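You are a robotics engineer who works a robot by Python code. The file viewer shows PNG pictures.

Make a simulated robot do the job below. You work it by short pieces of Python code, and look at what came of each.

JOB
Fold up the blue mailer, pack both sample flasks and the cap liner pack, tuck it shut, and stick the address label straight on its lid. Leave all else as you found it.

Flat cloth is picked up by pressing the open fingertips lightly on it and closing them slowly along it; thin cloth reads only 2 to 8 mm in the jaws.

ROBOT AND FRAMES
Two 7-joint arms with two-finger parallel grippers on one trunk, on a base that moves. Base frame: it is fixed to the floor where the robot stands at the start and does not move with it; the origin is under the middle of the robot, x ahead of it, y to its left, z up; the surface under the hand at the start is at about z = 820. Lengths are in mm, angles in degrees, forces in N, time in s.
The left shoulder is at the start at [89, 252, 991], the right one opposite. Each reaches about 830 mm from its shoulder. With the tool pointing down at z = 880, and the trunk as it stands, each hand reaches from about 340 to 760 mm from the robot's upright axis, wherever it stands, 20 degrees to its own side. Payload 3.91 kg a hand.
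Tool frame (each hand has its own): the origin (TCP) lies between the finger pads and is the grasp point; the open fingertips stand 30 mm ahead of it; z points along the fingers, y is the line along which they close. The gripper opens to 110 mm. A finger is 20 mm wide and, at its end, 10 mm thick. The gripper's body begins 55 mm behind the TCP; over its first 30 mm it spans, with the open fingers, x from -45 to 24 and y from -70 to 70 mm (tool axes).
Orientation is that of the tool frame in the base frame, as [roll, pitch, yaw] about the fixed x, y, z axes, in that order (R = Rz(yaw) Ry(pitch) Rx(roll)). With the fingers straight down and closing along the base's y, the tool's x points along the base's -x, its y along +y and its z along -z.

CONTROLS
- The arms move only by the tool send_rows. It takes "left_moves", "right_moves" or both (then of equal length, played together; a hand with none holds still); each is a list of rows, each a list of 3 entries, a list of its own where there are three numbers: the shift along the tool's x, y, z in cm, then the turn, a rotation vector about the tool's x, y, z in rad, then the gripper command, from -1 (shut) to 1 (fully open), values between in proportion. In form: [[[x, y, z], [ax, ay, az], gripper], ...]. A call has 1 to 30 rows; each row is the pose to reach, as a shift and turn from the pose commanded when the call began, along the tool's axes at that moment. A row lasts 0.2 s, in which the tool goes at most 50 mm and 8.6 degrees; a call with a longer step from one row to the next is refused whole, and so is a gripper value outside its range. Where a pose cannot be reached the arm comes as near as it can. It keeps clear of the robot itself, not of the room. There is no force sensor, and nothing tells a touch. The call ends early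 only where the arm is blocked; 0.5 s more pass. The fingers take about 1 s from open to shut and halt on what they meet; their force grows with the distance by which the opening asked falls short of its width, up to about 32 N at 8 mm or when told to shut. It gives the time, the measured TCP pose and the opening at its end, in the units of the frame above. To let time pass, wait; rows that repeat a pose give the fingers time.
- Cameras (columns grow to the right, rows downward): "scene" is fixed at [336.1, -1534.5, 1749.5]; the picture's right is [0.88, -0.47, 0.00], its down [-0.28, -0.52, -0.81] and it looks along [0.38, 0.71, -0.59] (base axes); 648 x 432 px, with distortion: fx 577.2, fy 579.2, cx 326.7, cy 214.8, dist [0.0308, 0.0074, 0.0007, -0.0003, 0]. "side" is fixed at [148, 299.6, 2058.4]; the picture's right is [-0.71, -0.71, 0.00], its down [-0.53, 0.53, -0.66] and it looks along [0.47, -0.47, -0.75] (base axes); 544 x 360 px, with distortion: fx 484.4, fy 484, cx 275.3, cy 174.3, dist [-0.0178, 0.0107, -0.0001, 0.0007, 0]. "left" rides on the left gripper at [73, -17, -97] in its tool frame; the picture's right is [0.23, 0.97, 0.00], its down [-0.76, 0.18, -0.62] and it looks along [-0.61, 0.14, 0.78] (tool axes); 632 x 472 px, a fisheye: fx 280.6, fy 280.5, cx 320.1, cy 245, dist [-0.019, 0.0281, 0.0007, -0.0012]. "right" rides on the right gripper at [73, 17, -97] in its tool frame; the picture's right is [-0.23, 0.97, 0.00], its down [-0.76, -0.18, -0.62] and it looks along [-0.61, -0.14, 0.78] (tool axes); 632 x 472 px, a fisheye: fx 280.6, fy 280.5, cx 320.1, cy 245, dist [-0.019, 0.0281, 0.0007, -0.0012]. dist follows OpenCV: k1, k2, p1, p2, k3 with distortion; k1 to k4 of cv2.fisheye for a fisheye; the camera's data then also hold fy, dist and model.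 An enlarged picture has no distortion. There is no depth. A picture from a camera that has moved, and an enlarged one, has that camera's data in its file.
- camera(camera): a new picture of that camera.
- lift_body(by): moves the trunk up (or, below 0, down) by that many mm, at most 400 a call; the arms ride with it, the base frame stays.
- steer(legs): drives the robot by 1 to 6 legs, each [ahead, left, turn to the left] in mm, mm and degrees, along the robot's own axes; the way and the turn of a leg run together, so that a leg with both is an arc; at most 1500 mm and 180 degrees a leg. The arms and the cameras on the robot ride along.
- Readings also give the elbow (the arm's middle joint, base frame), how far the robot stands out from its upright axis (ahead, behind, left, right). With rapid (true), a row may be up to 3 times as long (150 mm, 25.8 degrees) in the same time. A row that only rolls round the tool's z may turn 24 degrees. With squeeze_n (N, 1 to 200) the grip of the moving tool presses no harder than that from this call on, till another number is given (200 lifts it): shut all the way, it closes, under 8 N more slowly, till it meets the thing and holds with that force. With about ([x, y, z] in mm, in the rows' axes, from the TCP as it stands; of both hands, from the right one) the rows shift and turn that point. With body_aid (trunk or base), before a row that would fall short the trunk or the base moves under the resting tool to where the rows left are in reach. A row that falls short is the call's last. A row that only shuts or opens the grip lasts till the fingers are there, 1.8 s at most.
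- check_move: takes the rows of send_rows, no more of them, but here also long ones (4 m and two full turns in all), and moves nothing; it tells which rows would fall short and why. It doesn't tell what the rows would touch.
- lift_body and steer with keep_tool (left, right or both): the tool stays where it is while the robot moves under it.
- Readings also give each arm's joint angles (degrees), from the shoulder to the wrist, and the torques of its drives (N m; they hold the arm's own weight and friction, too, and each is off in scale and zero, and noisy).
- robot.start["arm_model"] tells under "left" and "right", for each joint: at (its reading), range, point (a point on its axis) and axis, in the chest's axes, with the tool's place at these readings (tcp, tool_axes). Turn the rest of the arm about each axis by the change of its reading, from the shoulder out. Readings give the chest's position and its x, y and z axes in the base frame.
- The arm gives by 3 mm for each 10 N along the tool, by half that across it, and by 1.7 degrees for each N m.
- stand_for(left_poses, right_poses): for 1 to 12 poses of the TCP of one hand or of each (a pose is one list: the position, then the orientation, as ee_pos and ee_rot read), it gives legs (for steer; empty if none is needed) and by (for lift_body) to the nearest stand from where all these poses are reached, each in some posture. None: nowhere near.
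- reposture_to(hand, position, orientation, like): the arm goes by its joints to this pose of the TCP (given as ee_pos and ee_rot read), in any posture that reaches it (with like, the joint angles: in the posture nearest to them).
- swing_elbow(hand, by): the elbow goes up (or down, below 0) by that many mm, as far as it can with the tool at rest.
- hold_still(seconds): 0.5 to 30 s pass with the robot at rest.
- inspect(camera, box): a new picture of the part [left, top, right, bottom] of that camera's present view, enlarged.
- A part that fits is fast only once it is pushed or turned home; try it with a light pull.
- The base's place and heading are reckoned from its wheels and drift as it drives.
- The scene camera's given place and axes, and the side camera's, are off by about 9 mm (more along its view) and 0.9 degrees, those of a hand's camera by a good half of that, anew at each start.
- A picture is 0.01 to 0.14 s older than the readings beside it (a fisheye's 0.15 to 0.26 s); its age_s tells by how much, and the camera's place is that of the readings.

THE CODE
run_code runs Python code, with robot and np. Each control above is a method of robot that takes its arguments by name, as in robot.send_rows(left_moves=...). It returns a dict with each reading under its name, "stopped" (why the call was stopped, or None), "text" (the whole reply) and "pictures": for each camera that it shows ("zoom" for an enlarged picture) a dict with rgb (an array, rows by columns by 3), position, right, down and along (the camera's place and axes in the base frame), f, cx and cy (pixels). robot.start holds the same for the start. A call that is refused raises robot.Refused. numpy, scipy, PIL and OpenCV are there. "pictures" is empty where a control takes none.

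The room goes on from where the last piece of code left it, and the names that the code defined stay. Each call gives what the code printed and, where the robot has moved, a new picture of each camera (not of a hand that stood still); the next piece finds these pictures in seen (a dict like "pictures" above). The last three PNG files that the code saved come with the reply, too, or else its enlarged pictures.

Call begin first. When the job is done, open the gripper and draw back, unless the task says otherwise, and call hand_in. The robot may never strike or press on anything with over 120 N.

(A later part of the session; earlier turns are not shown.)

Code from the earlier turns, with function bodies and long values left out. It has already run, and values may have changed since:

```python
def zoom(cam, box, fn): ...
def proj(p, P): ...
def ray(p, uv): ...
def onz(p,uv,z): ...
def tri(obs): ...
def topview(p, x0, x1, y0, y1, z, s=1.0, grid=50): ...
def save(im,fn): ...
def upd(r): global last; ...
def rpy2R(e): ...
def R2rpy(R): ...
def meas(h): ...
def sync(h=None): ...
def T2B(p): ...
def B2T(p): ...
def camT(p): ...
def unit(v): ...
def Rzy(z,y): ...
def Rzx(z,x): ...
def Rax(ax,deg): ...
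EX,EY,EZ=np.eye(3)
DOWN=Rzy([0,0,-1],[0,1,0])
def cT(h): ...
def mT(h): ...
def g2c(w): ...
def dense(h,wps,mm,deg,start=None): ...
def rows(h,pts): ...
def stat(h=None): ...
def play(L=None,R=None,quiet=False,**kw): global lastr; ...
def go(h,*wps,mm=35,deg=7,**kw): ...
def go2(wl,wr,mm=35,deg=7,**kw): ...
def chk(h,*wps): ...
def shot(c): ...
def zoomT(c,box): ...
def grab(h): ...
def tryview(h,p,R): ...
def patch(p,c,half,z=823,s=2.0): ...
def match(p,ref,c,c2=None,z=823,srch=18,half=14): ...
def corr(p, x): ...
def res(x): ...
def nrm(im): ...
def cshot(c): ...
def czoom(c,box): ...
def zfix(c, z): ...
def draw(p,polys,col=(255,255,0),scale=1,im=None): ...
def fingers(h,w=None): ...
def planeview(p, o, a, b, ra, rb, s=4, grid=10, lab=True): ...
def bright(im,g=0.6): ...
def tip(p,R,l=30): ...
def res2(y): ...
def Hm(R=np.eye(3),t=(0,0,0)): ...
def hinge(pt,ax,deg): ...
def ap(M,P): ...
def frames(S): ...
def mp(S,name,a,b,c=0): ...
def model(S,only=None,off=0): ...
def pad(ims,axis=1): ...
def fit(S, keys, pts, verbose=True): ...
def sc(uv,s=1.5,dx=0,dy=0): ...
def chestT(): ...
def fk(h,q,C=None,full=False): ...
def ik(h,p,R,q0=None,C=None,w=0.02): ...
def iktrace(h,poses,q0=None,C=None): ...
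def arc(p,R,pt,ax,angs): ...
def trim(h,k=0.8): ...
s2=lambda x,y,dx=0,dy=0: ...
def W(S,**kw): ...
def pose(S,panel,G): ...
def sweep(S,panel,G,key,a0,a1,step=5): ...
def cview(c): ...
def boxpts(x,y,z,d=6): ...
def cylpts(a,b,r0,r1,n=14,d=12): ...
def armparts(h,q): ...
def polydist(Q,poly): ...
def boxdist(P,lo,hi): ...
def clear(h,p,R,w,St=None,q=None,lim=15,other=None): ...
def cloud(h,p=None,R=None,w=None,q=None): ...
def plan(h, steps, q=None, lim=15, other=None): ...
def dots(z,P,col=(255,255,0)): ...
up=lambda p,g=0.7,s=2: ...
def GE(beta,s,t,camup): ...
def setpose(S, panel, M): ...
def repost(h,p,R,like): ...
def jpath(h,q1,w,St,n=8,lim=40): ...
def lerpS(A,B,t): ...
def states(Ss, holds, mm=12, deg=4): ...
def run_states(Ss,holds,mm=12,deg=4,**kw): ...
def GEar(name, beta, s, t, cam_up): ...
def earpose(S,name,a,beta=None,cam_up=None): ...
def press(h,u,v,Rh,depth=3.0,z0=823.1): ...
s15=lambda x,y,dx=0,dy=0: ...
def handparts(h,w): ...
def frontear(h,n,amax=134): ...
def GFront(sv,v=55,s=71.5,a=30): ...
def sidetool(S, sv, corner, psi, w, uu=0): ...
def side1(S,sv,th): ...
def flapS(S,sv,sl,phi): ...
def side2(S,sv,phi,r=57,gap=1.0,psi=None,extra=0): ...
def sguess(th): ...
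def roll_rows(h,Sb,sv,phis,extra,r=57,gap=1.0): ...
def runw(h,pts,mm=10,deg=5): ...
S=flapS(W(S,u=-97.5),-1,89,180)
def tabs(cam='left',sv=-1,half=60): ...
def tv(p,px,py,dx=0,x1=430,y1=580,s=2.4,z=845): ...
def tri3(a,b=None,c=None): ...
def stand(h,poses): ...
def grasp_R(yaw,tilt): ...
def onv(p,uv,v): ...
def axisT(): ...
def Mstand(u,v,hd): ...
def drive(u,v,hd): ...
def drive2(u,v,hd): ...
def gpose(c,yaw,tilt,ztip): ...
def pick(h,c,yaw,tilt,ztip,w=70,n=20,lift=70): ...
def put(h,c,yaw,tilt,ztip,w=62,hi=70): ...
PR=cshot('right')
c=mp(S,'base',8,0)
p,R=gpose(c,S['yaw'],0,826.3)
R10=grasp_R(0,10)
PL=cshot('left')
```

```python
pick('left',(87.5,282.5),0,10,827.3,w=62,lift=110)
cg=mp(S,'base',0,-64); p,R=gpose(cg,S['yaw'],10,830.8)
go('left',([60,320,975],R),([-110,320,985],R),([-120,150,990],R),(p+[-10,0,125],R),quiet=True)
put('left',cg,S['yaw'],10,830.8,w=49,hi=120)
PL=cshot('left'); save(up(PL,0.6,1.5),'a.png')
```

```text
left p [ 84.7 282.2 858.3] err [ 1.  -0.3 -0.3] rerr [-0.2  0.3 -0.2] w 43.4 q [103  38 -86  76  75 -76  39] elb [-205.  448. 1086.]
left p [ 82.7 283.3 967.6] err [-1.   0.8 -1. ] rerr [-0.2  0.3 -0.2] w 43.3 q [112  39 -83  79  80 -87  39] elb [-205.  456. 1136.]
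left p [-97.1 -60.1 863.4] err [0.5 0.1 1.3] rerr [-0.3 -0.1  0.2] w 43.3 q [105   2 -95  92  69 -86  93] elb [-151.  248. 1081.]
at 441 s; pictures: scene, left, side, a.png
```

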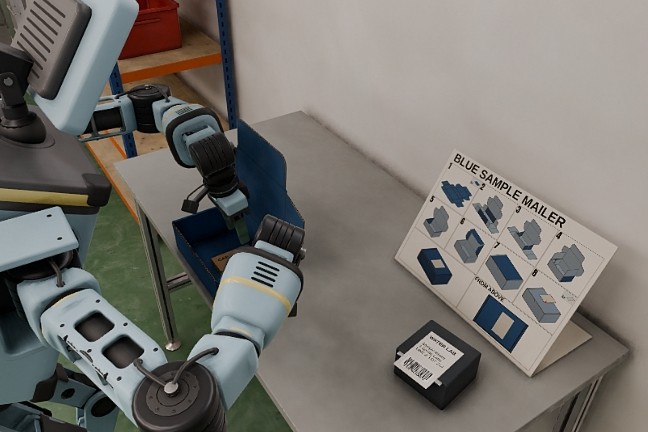

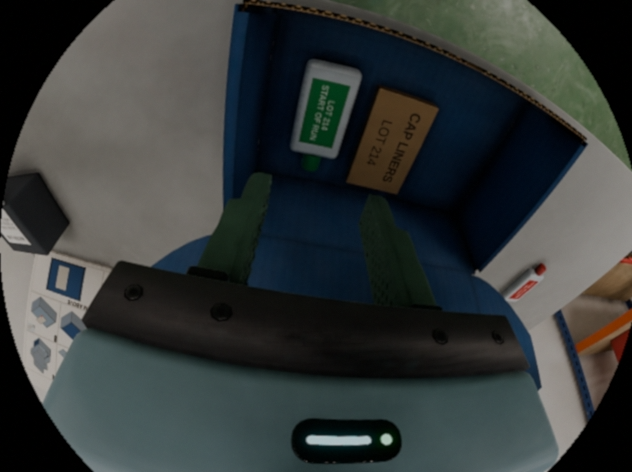

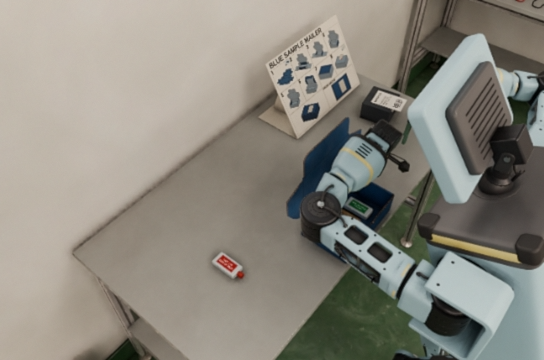

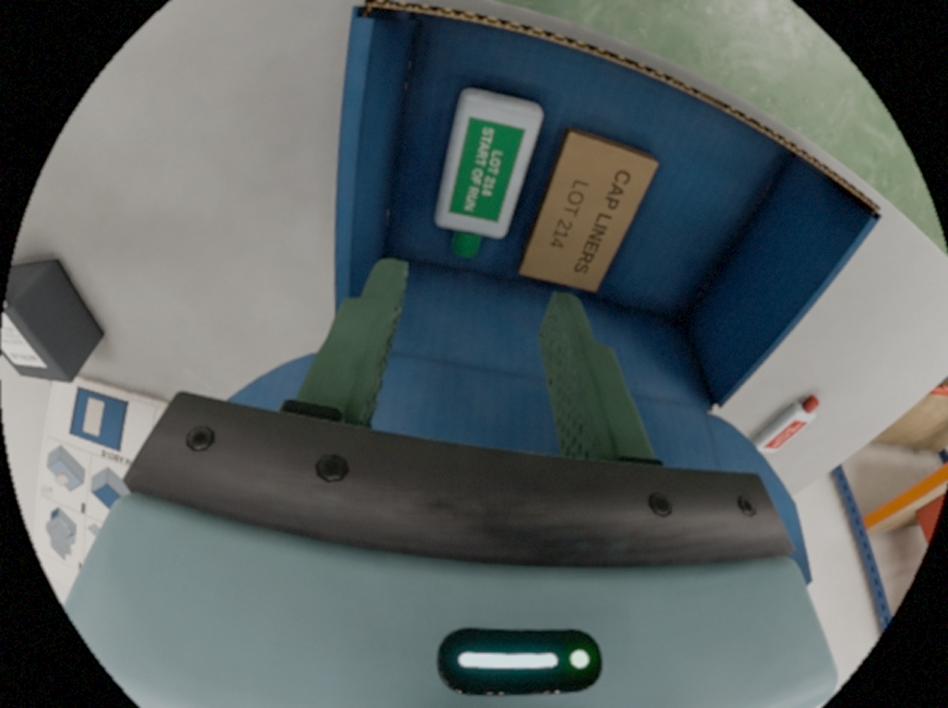

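```python
go('left',([-120,150,990],R10),([-110,320,980],R10),([70,350,950],R10,64),quiet=True)
pick('left',(84,359),0,10,827.3,w=62,lift=110)
cr=mp(S,'base',16,64); p,R=gpose(cr,S['yaw'],10,830.8)
go('left',([60,340,975],R),([-110,320,985],R),([-120,150,990],R),(p+[-10,0,125],R),quiet=True)
put('left',cr,S['yaw'],10,830.8,w=49,hi=120)
go('left',([-110,20,1010],R10,110),squeeze_n=200)
PL=cshot('left'); save(draw(PL,model(S,only=['base','front','sl','sr','back','lid']),im=up(PL,0.6,1.5),scale=1.5),'a.png')
```

```text
left p [ 80.4 360.  858.2] err [ 0.2  1.  -0.4] rerr [ 0.2 -0.1 -0.3] w 43.4 q [101  45 -85  75  76 -74  31] elb [-230.  481. 1089.]
left p [ 81.  361.6 967.7] err [ 0.8  2.6 -0.9] rerr [ 0.2 -0.  -0.2] w 43.4 q [111  47 -81  78  80 -86  30] elb [-229.  493. 1132.]
left p [-83.4  68.7 862.7] err [-0.3  0.7  0.6] rerr [ 0.  -0.1 -0.1] w 43.4 q [103  23 -93 108  66 -86  87] elb [-166.  372. 1079.]
left p [-109.4   19.6 1009.8] err [ 0.6 -0.4 -0.2] rerr [ 0. -0. -0.] w 110.0 q [116  15 -82 109  83 -98  93] elb [-149.  326. 1156.]
at 459 s; pictures: scene, left, side, a.png
```

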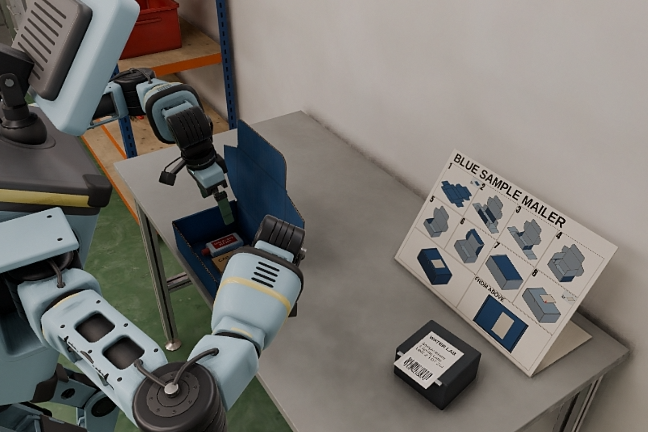

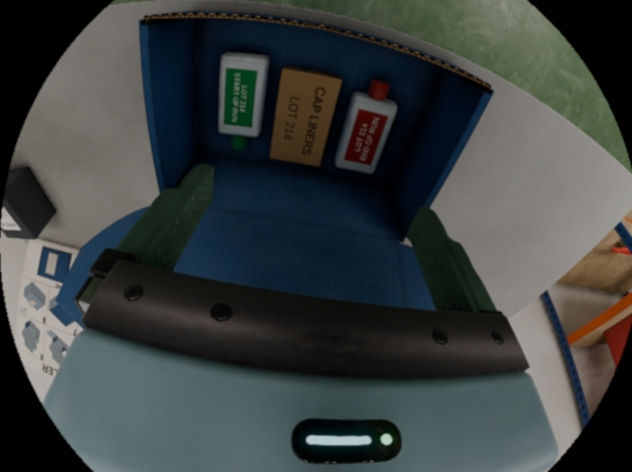

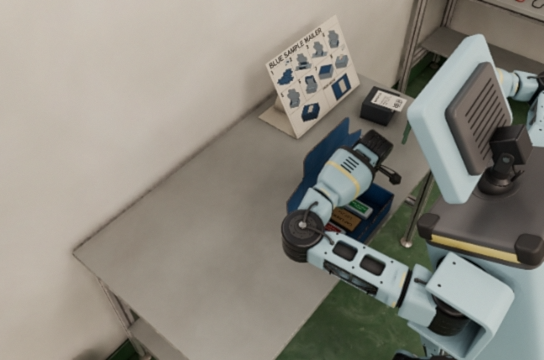

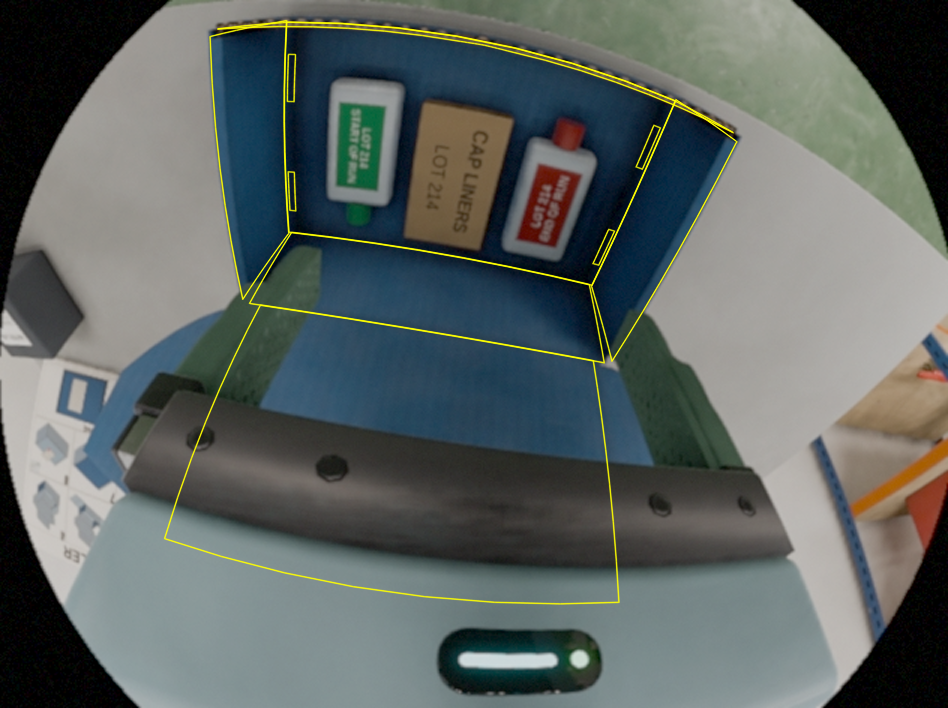

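```python
def GW(sv,beta=55,s=118,t=58,cam_up=False):
    b=np.radians(beta); z=np.array([-np.sin(b),-sv*np.cos(b),0]); xx=np.array([np.cos(b),-sv*np.sin(b),0])*(1 if cam_up else -1)
    return Hm(Rzx(z,xx),[164+s,sv*(114.5+t),0])
GWL,GWR=GW(1),GW(-1)
SS=[S,W(S,wl=45,wr=45),W(S,wl=94,wr=94),W(S,wl=94,wr=94,lid=25,back=88),W(S,wl=94,wr=94,lid=50,back=89)]
plan('left',[(*pose(s,'wl',GWL),3,s) for s in SS],q=[115,55,-75,100,110,-80,-40],lim=22)
plan('right',[(*pose(s,'wr',GWR),3,s) for s in SS],q=[115,55,-75,100,110,-80,-40],lim=22)
pl,Rl=pose(S,'wl',GWL); pr,Rr=pose(S,'wr',GWR)
wl_=[([-130,200,1060],grasp_R(-45,0),40),([-100,260,1090],Rl),(pl-Rl[:,2]*75,Rl)]
wr_=[([-100,-260,1090],Rr,40),(pr-Rr[:,2]*75,Rr)]
chk('left',*wl_); chk('right',*wr_)
```

```text
[  -4  177 1022] q [110  46 -76  93 112 -76 -43]  fingers/wl:-0
[ -45  160 1024] q [108  51 -74 121  78 -71  27]  fingers/wl:-0
[ -61  115 1025] q [ 112   30  -78  123   60 -103   91]  fingers/wl:-0
[-111  114  990] q [ 107   28  -96  141   23 -113  107]  fingers/wl:-0
[-140  114  938] q [  78   28 -103  137  -40 -114   91]  fingers/wl:-0 fingers/sl:18 fingers/r1l:17 fingers/r2l:18 body/front:21
[   0 -168 1022] q [109  48 -75  91 113 -78 -47]  fingers/wr:-0
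[ -41 -151 1024] q [108  55 -73 120  82 -69  21]  fingers/wr:-0
[ -58 -106 1025] q [ 111   35  -77  125   60 -101   87]  fingers/wr:-0
[-108 -107  990] q [ 103   34  -92  143   20 -110  101] e 5 fingers/wr:-0
[-137 -107  938] q [  86   33 -111  140  -37 -114   98]  fingers/wr:-0 fingers/sr:18 fingers/r1r:17 fingers/r2r:18 body/front:21
left every row is in reach
right every row is in reach
at 459 s; pictures: scene, side
```

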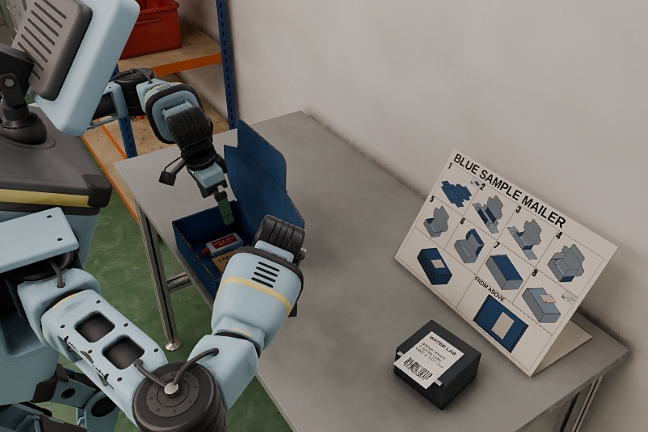

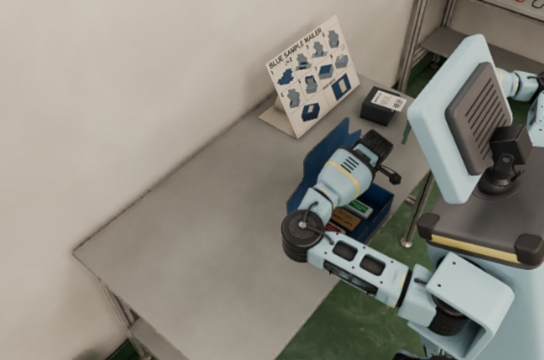

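```python
go('left',([-110,200,1040],grasp_R(-45,0),40),quiet=True)
drive(-640,5,0)
SS=[S,W(S,wl=45,wr=45),W(S,wl=94,wr=94),W(S,wl=94,wr=94,lid=25,back=88),W(S,wl=94,wr=94,lid=48,back=89)]
plan('left',[(*pose(s,'wl',GWL),3,s) for s in SS],q=[115,55,-75,100,110,-80,-40],lim=15)
plan('right',[(*pose(s,'wr',GWR),3,s) for s in SS],q=[115,55,-75,100,110,-80,-40],lim=15)
wl_=[([-100,260,1090],Rl,40),(pl-Rl[:,2]*70,Rl)]
wr_=[([-100,-260,1090],Rr,40),(pr-Rr[:,2]*70,Rr)]
go2(wl_,wr_); trim('left'); trim('right')
PL=cshot('left'); PR=cshot('right'); save(pad([draw(PL,model(S),scale=1.5),draw(PR,model(S),scale=1.5)]),'a.png')
```

```text
(array([-641.2,   -1. ,    0. ]), np.float64(-0.125))
[  -4  177 1022] q [112  31 -75  60 112 -84 -60]  fingers/wl:-0
[ -45  160 1024] q [109  43 -74  97  83 -69  10]  fingers/wl:-0
[ -61  115 1025] q [112  28 -78 103  57 -93  75]  fingers/wl:-0
[-111  114  990] q [104  33 -88 125  21 -95  93]  fingers/wl:-0
[-139  114  942] q [  96   31 -106  126  -19 -101  105]  fingers/wl:-0
[   0 -168 1022] q [112  29 -75  57 113 -85 -62]  fingers/wr:-0
[ -41 -151 1024] q [109  42 -74  96  84 -69   8]  fingers/wr:-0
[ -58 -106 1025] q [112  28 -78 102  57 -92  73]  fingers/wr:-0
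[-108 -107  990] q [103  34 -87 125  21 -94  91]  fingers/wr:-0
[-136 -107  942] q [  95   33 -104  126  -20  -98  103]  fingers/wr:-0
left p [  -2.2  217.8 1078.8] err [-0.8  0.2 -0.1] rerr [ 0.   0.4 -0. ] w 39.8 q [114  31 -65  54 108 -96 -61] elb [-281.  403. 1146.]
right p [   3.7 -206.9 1077.3] err [-0.1  0.8 -1.6] rerr [-0.   0.   0.1] w 40.2 q [121  31 -81  51 120 -91 -66] elb [-279. -392. 1179.]
at 466 s; pictures: scene, right, left, side, a.png
```

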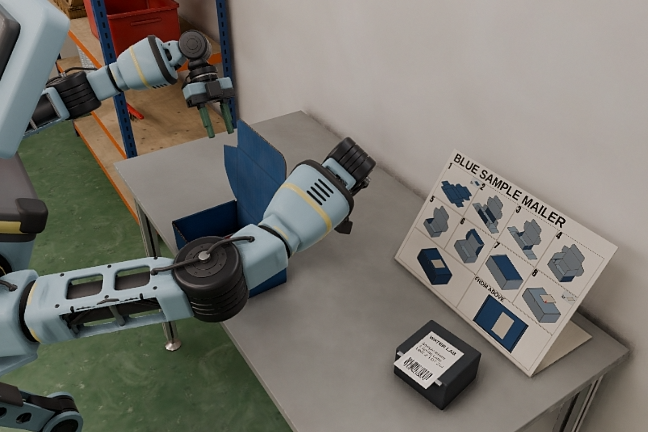

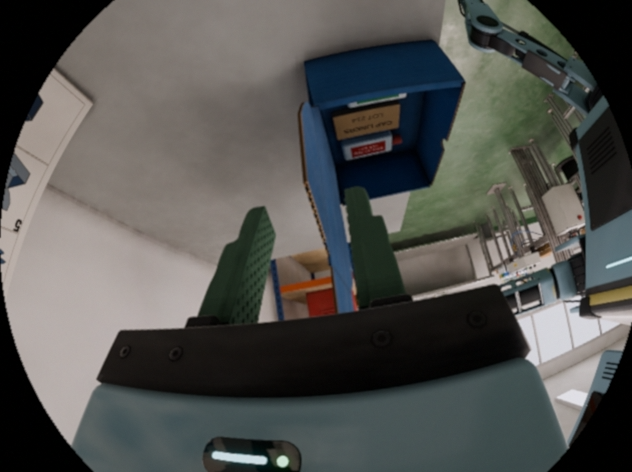

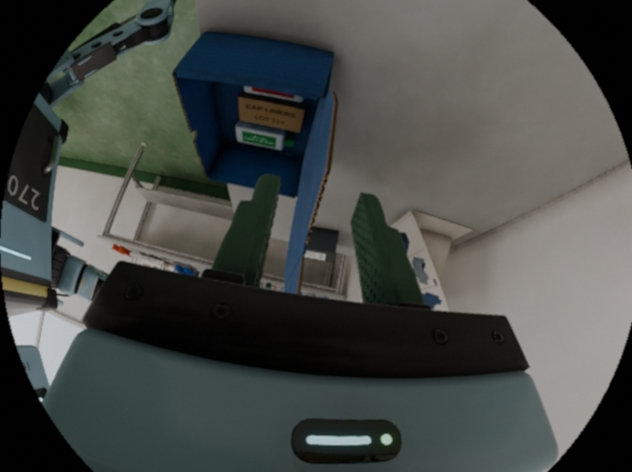

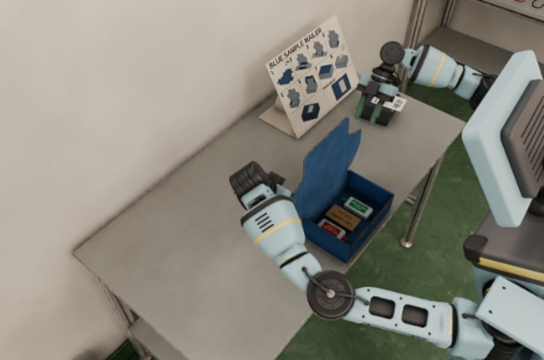

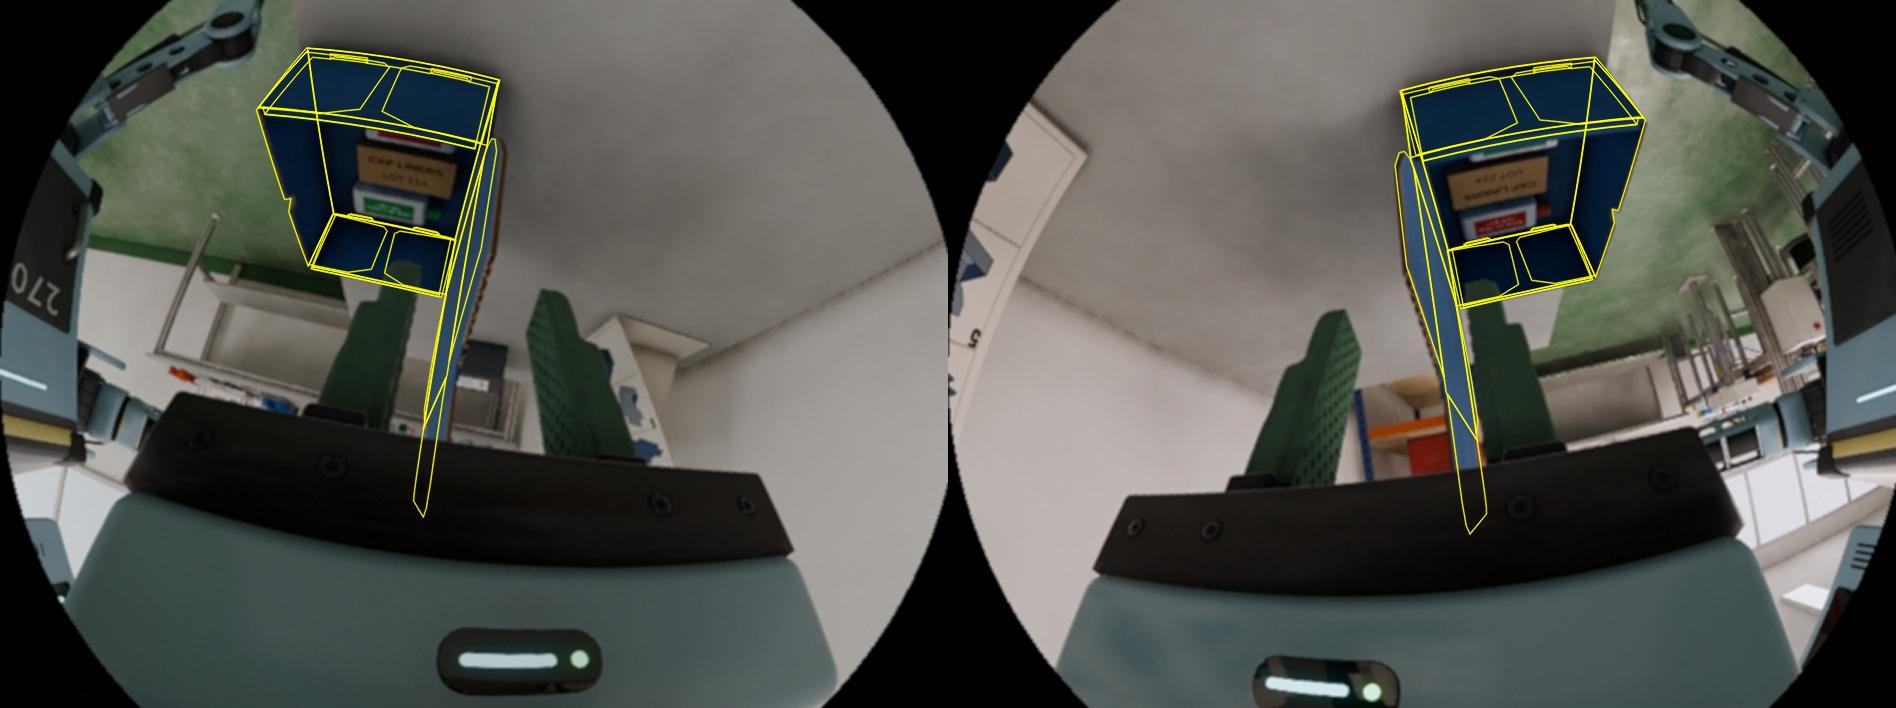

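```python
Za=czoom('left',[165,20,365,220]); Zb=czoom('right',[280,25,480,225])
save(pad([draw(Za,model(S,only=['sl','sr','front','wl']),im=bright(Za['rgb'],.7)),draw(Zb,model(S,only=['sl','sr','front','wr']),im=bright(Zb['rgb'],.7))]),'a.png')
```

```text
at 466 s; pictures: a.png
```

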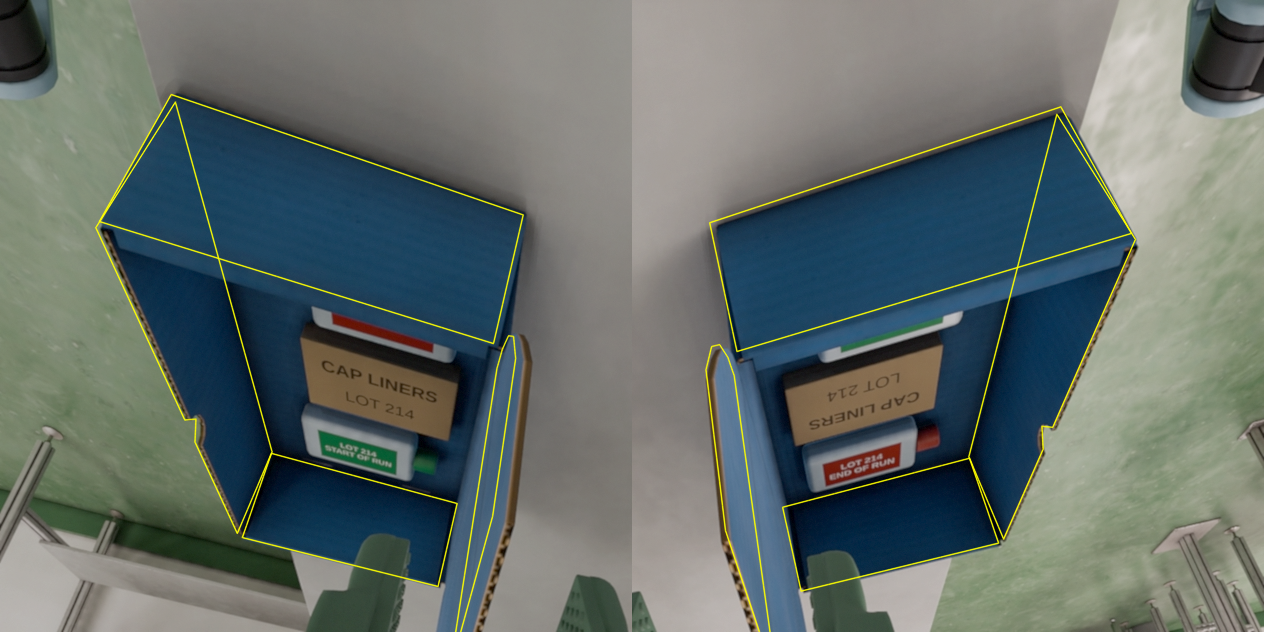

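```python
zb=lambda x,y:(x-632,y)
fit(S,['u','v','yaw','back','lid','front'],[(Za,(174,96),'base',(-82.5,127,-1.5)),(Za,(524,216),'base',(82.5,127,-1.5)),(Za,(99,226),'front',(-164.5,123,-1.5)),(Za,(511,526),'wl',(290,188,0)),(Za,(526,345),'wl',(234,188,0)),(Za,(191,418),'front',(-164.5,10,0)),
 (Zb,zb(1058,112),'base',(-82.5,-127,-1.5)),(Zb,zb(714,227),'base',(82.5,-127,-1.5)),(Zb,zb(1135,245),'front',(-164.5,-123,-1.5)),(Zb,zb(726,540),'wr',(290,-188,0)),(Zb,zb(711,372),'wr',(234,-188,0)),(Zb,zb(1056,428),'front',(-164.5,-10,0))])
S.update(back=86,lid=S['back']+S['lid']-86); print(S['lid'])
hold={'left':('wl',GWL),'right':('wr',GWR)}
go2([pose(S,'wl',GWL)],[pose(S,'wr',GWR)],mm=15); go2([(None,None,4.5)],[(None,None,4.5)])
Sa=W(S,wl=50,wr=50)
run_states([S,Sa],hold,deg=4)
PL=cshot('left'); PR=cshot('right'); save(pad([draw(PL,model(Sa)),draw(PR,model(Sa))]),'a.png')
```

```text
{'u': -93.6, 'v': 5.6, 'yaw': -0.0, 'back': 88.1, 'lid': -3.0, 'front': 88.0} res [  0.5 -14.1   5.4  -6.8  -0.7  -3.9  -0.8  -7.1  -0.1  14.3  -4.   -0.6   1.8  -4.7  -4.4  -8.9  -1.3   0.2  -1.8  -9.1  -0.3  -2.5  -9.    3.2]
-0.9000000000000057
left p [   4.6  178.7 1020.2] err [ 0.9  0.6 -1.2] rerr [ 0.3 -0.6  0.5] w 39.8 q [108  27 -66  54 105 -90 -61] elb [-272.  381. 1119.]
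right p [   4.  -165.3 1022.2] err [0.3 1.6 0.8] rerr [-0.1  0.  -0.1] w 40.2 q [115  28 -81  54 118 -85 -63] elb [-273. -379. 1145.]
left p [   3.8  177.  1021.1] err [ 0.1 -1.1 -0.3] rerr [ 0.1 -0.6 -0.2] w 4.3 q [109  27 -66  54 105 -91 -61] elb [-270.  378. 1119.]
right p [   3.8 -166.3 1020.8] err [ 0.1  0.6 -0.6] rerr [-0.1  0.   0. ] w 4.2 q [115  28 -81  54 118 -85 -63] elb [-270. -377. 1145.]
left p [ -39.5  156.5 1024.9] err [ 1.1 -0.9 -0.3] rerr [-0.2 -0.7  0.3] w 4.3 q [109  41 -73  97  80 -71  16] elb [-313.  453. 1120.]
right p [ -40.7 -146.4 1026.1] err [-0.2 -0.2  0.9] rerr [ 0.3 -0.1 -0.1] w 4.4 q [124  42 -95  96  91 -59  17] elb [-315. -450. 1182.]
at 471 s; pictures: scene, right, left, side, a.png
```

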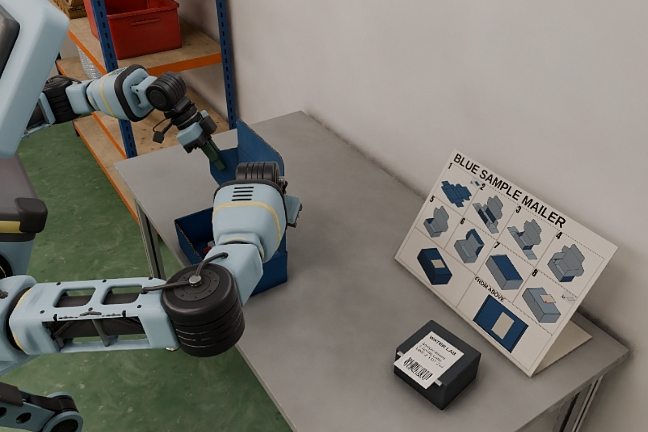

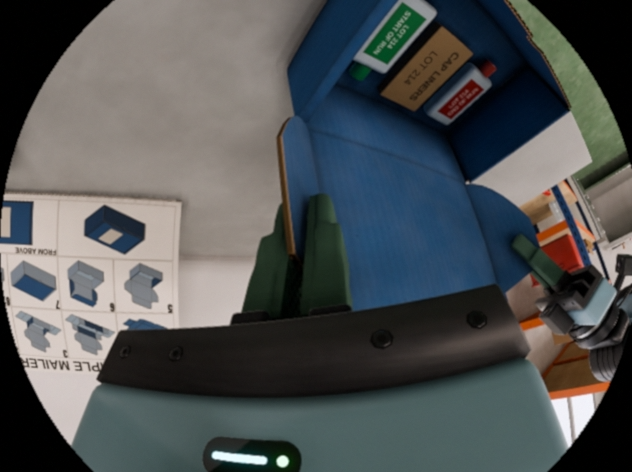

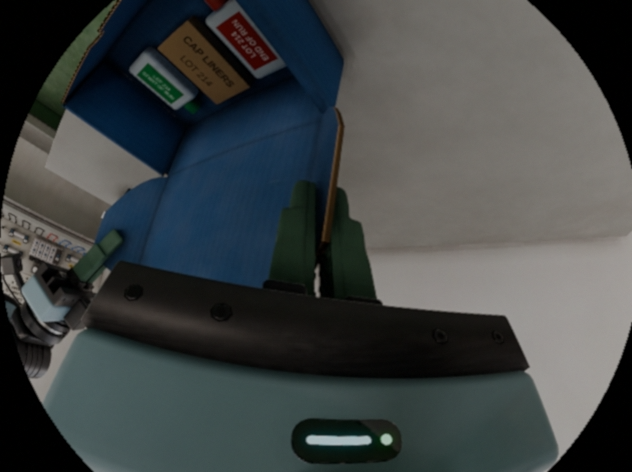

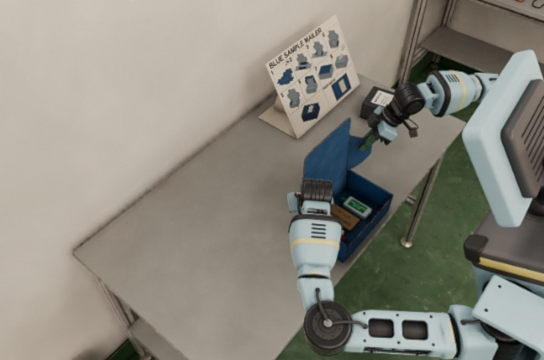

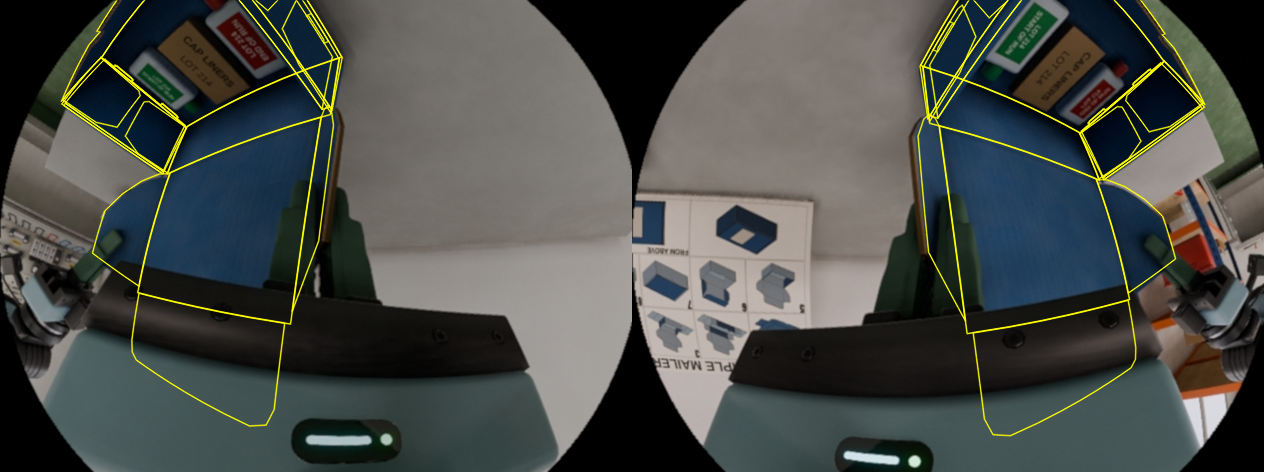

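```python
Sb=W(S,wl=96,wr=96)
run_states([Sa,Sb],hold,deg=4)
go2([(None,None,0)],[(None,None,0)],squeeze_n=12)
PL=cshot('left'); PR=cshot('right')
ims=[]
for P,c,sv in((PL,'left',1),(PR,'right',-1)):
    uv=proj(P,mp(Sb,'base',50,sv*116,90)); z=czoom(c,[uv[0]-70,max(0,uv[1]-70),uv[0]+70,max(0,uv[1]-70)+140]); ims.append(bright(z['rgb'],.7))
save(pad(ims),'b.png'); save(pad([draw(PL,model(Sb)),draw(PR,model(Sb))]),'a.png')
```

```text
left p [ -51.9  113.2 1026. ] err [ 1.8 -0.8 -0.3] rerr [ 0.  -0.3  0.2] w 3.9 q [113  27 -80  99  60 -93  75] elb [-269.  379. 1140.]
right p [ -54.7 -102.3 1027.6] err [-1.   0.5  1.3] rerr [ 0.1 -0.2 -0.2] w 4.4 q [ 130   26 -101   99   72  -78   82] elb [-277. -370. 1218.]
left p [ -51.8  113.3 1025.9] err [ 1.9 -0.7 -0.4] rerr [ 0.1 -0.3  0.3] w 2.6 q [113  27 -80  99  59 -93  75] elb [-269.  379. 1140.]
right p [ -55.1 -101.6 1027.3] err [-1.3  1.2  1. ] rerr [ 0.1 -0.2 -0.3] w 2.4 q [ 130   26 -101   99   72  -78   82] elb [-278. -373. 1220.]
at 475 s; pictures: scene, right, left, side, b.png, a.png
```

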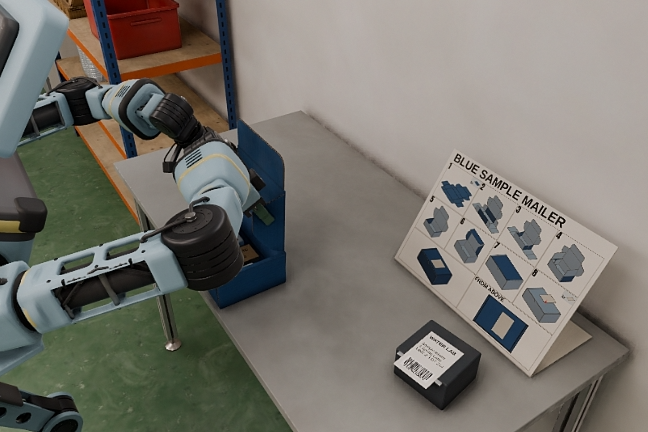

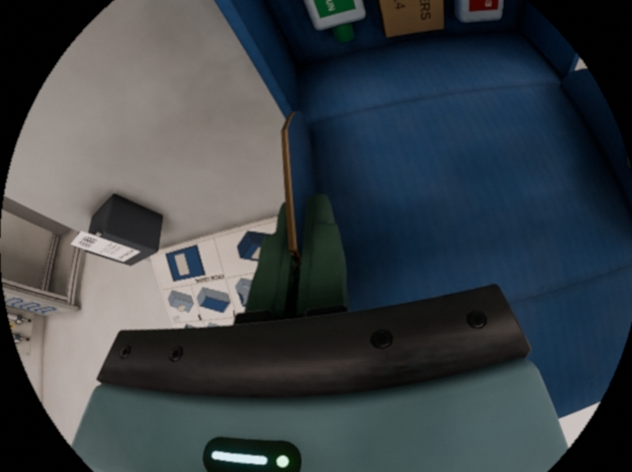

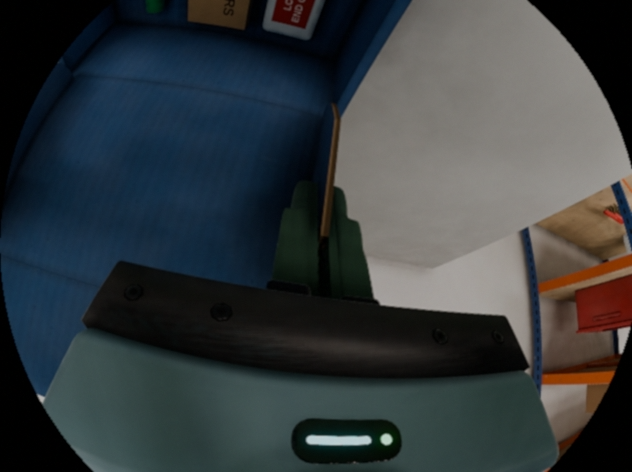

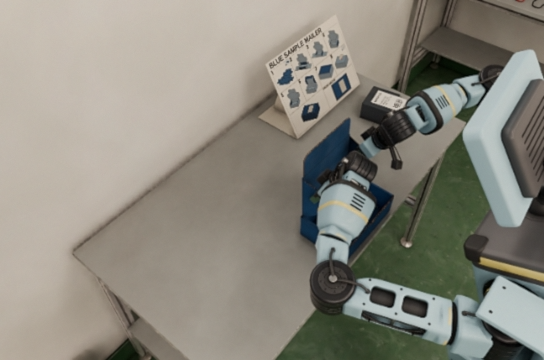

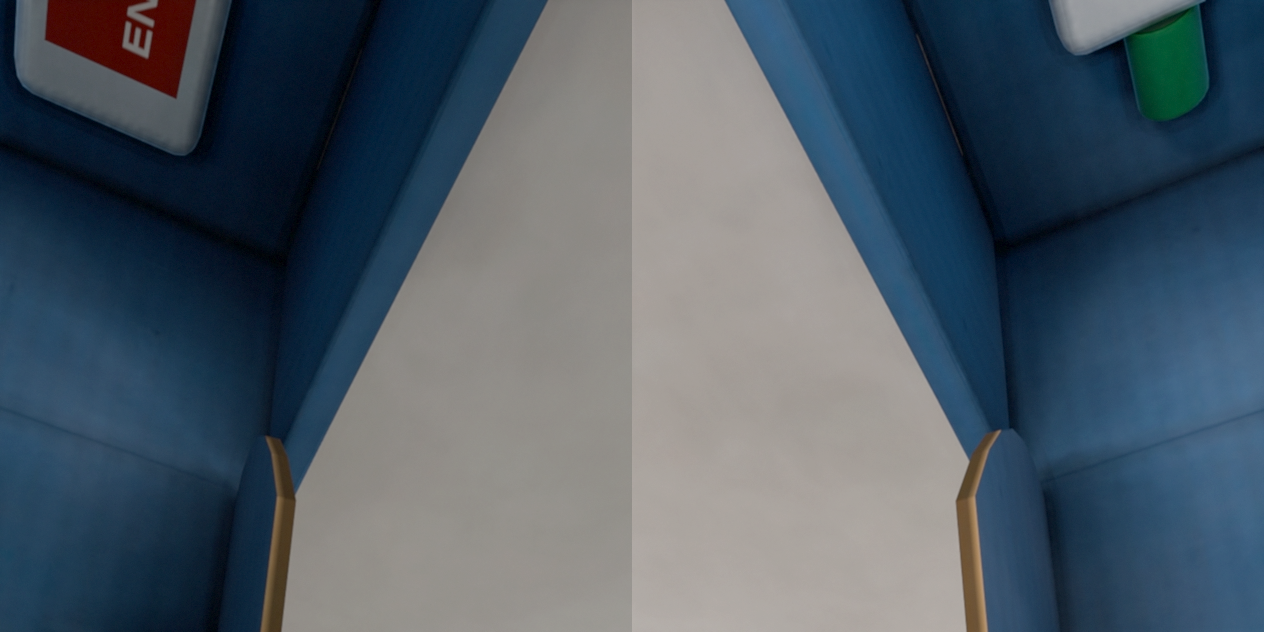

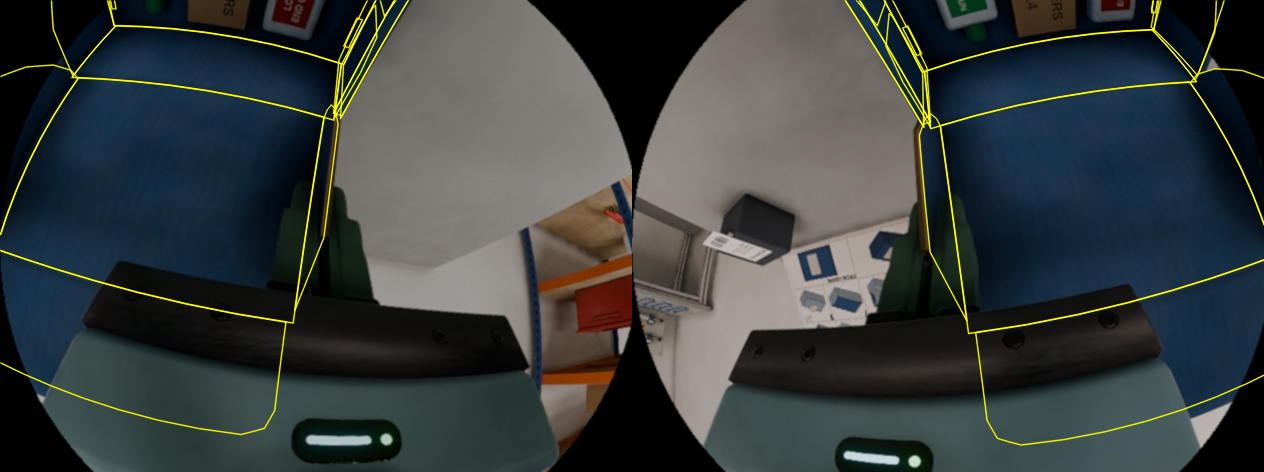

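```python
Sc=W(Sb,lid=22,back=87); Sd=W(Sb,lid=47,back=88)
o=states([Sb,Sc,Sd],hold,mm=20,deg=6)
print(robot.check_move(left_moves=rows('left',o['left']),right_moves=rows('right',o['right']))['text'])
run_states([Sb,Sc],hold,deg=3)
def wingpics(St):
    PL=cshot('left'); PR=cshot('right'); ims=[]
    for P,c,sv in((PL,'left',1),(PR,'right',-1)):
        uv=proj(P,mp(St,'base',45,sv*116,85)); z=czoom(c,[uv[0]-80,max(0,uv[1]-80),uv[0]+80,max(0,uv[1]-80)+160]); ims.append(bright(z['rgb'],.7))
    save(pad(ims),'b.png'); save(pad([draw(PL,model(St)),draw(PR,model(St))]),'a.png')
wingpics(Sc)
```

```text
every row is in reach
left p [-99.5 113.4 996.2] err [ 1.3 -0.6 -0.5] rerr [-0.2 -0.7  0. ] w 2.6 q [108  33 -90 122  28 -93  95] elb [-288.  409. 1112.]
right p [ -99.1 -103.2  998.4] err [ 1.6 -0.4  1.7] rerr [-0.1 -0.4 -0.2] w 2.4 q [ 127   29 -111  121   37  -84  110] elb [-280. -383. 1206.]
at 477 s; pictures: scene, right, left, side, b.png, a.png
```

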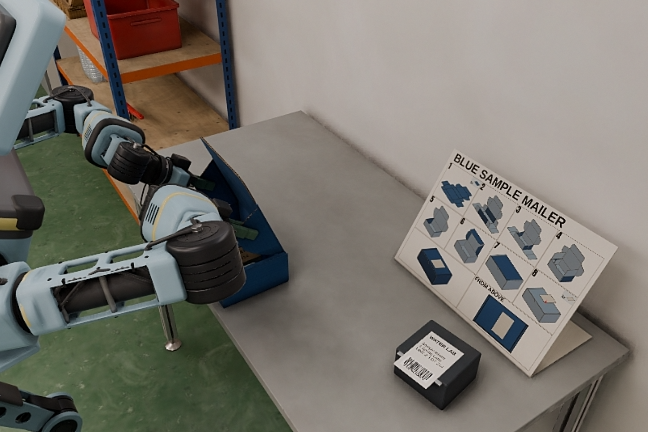

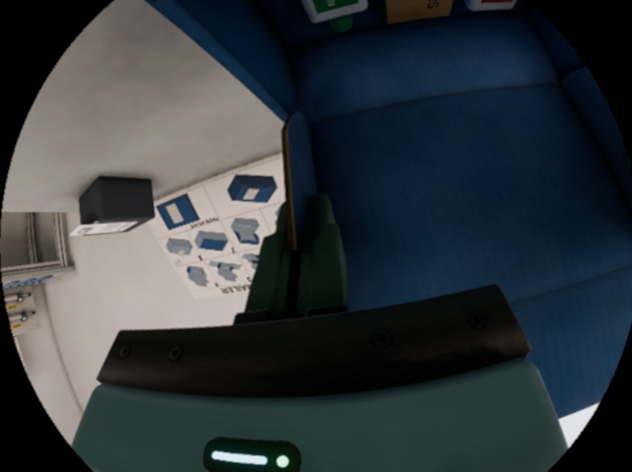

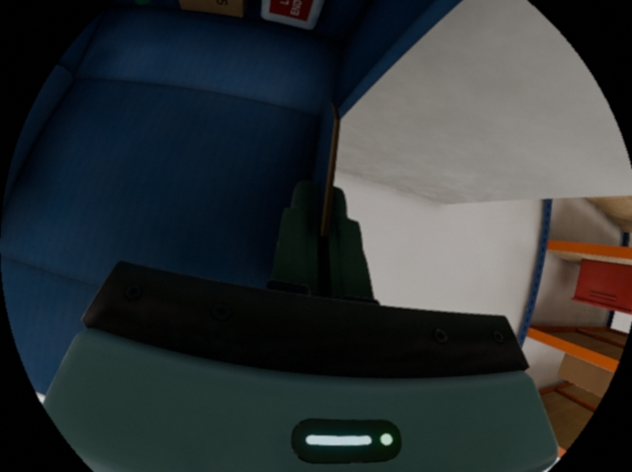

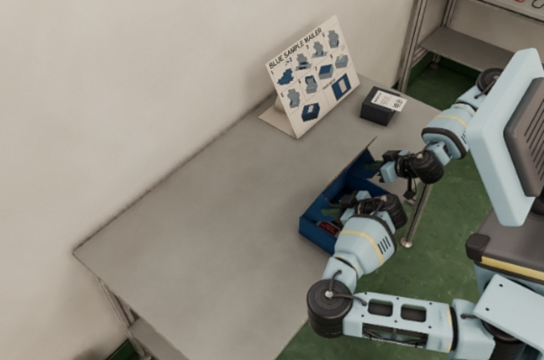

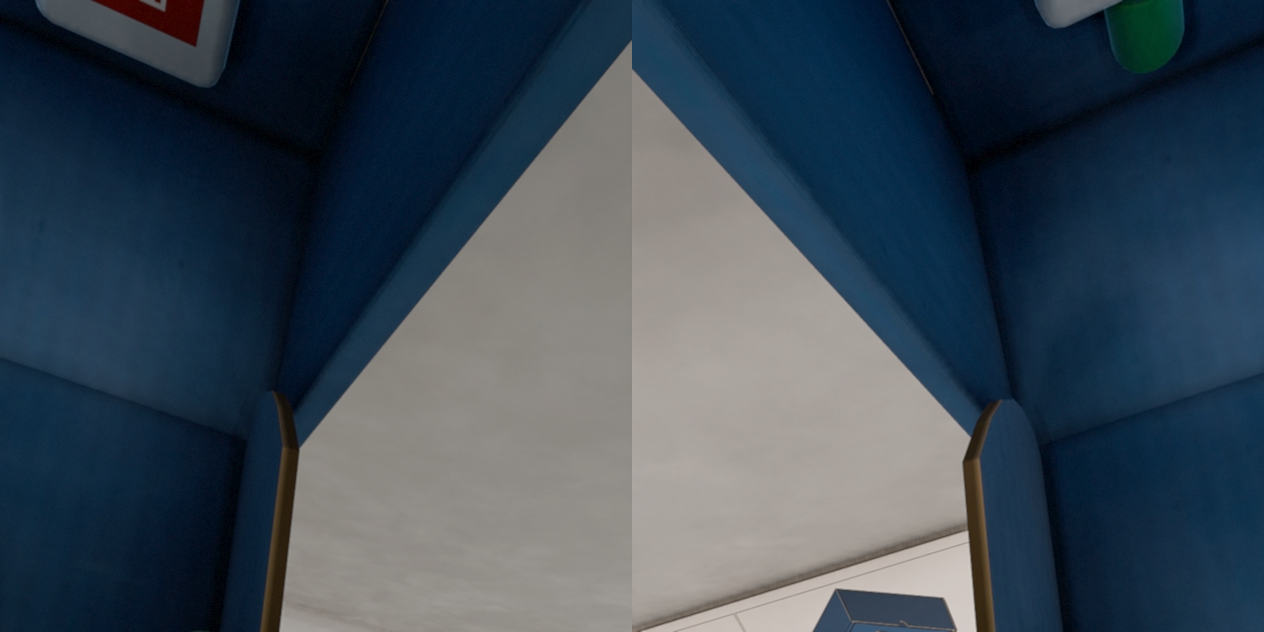

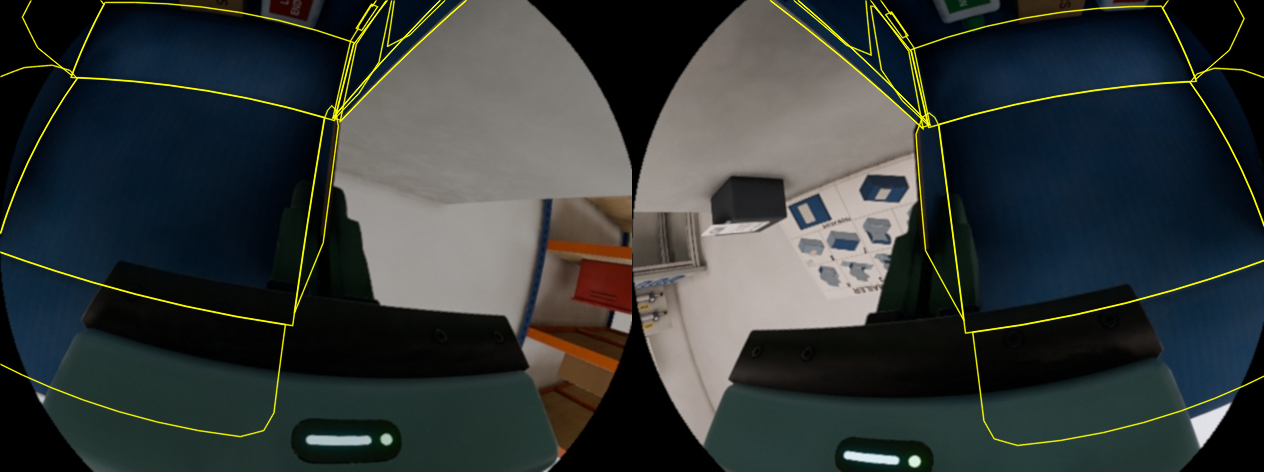

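```python
run_states([Sc,Sd],hold,deg=3)
wingpics(Sd)
Z1=czoom('scene',[170,170,320,320]); Z2=czoom('side',[280,140,410,270]); save(pad([draw(Z1,model(Sd)),draw(Z2,model(Sd))]),'c.png')
```

```text
left p [-131.9  114.2  946.3] err [ 1.5  0.2 -0.3] rerr [-0.2 -0.5  0.1] w 2.5 q [  99   31 -107  125  -15 -101  109] elb [-297.  398. 1057.]
right p [-133.7 -103.6  948.9] err [-0.2 -0.8  2.3] rerr [ 0.2 -0.1 -0.4] w 2.4 q [ 116   22 -126  125   -1 -104  128] elb [-263. -350. 1140.]
at 479 s; pictures: scene, right, left, side, b.png, a.png, c.png
```

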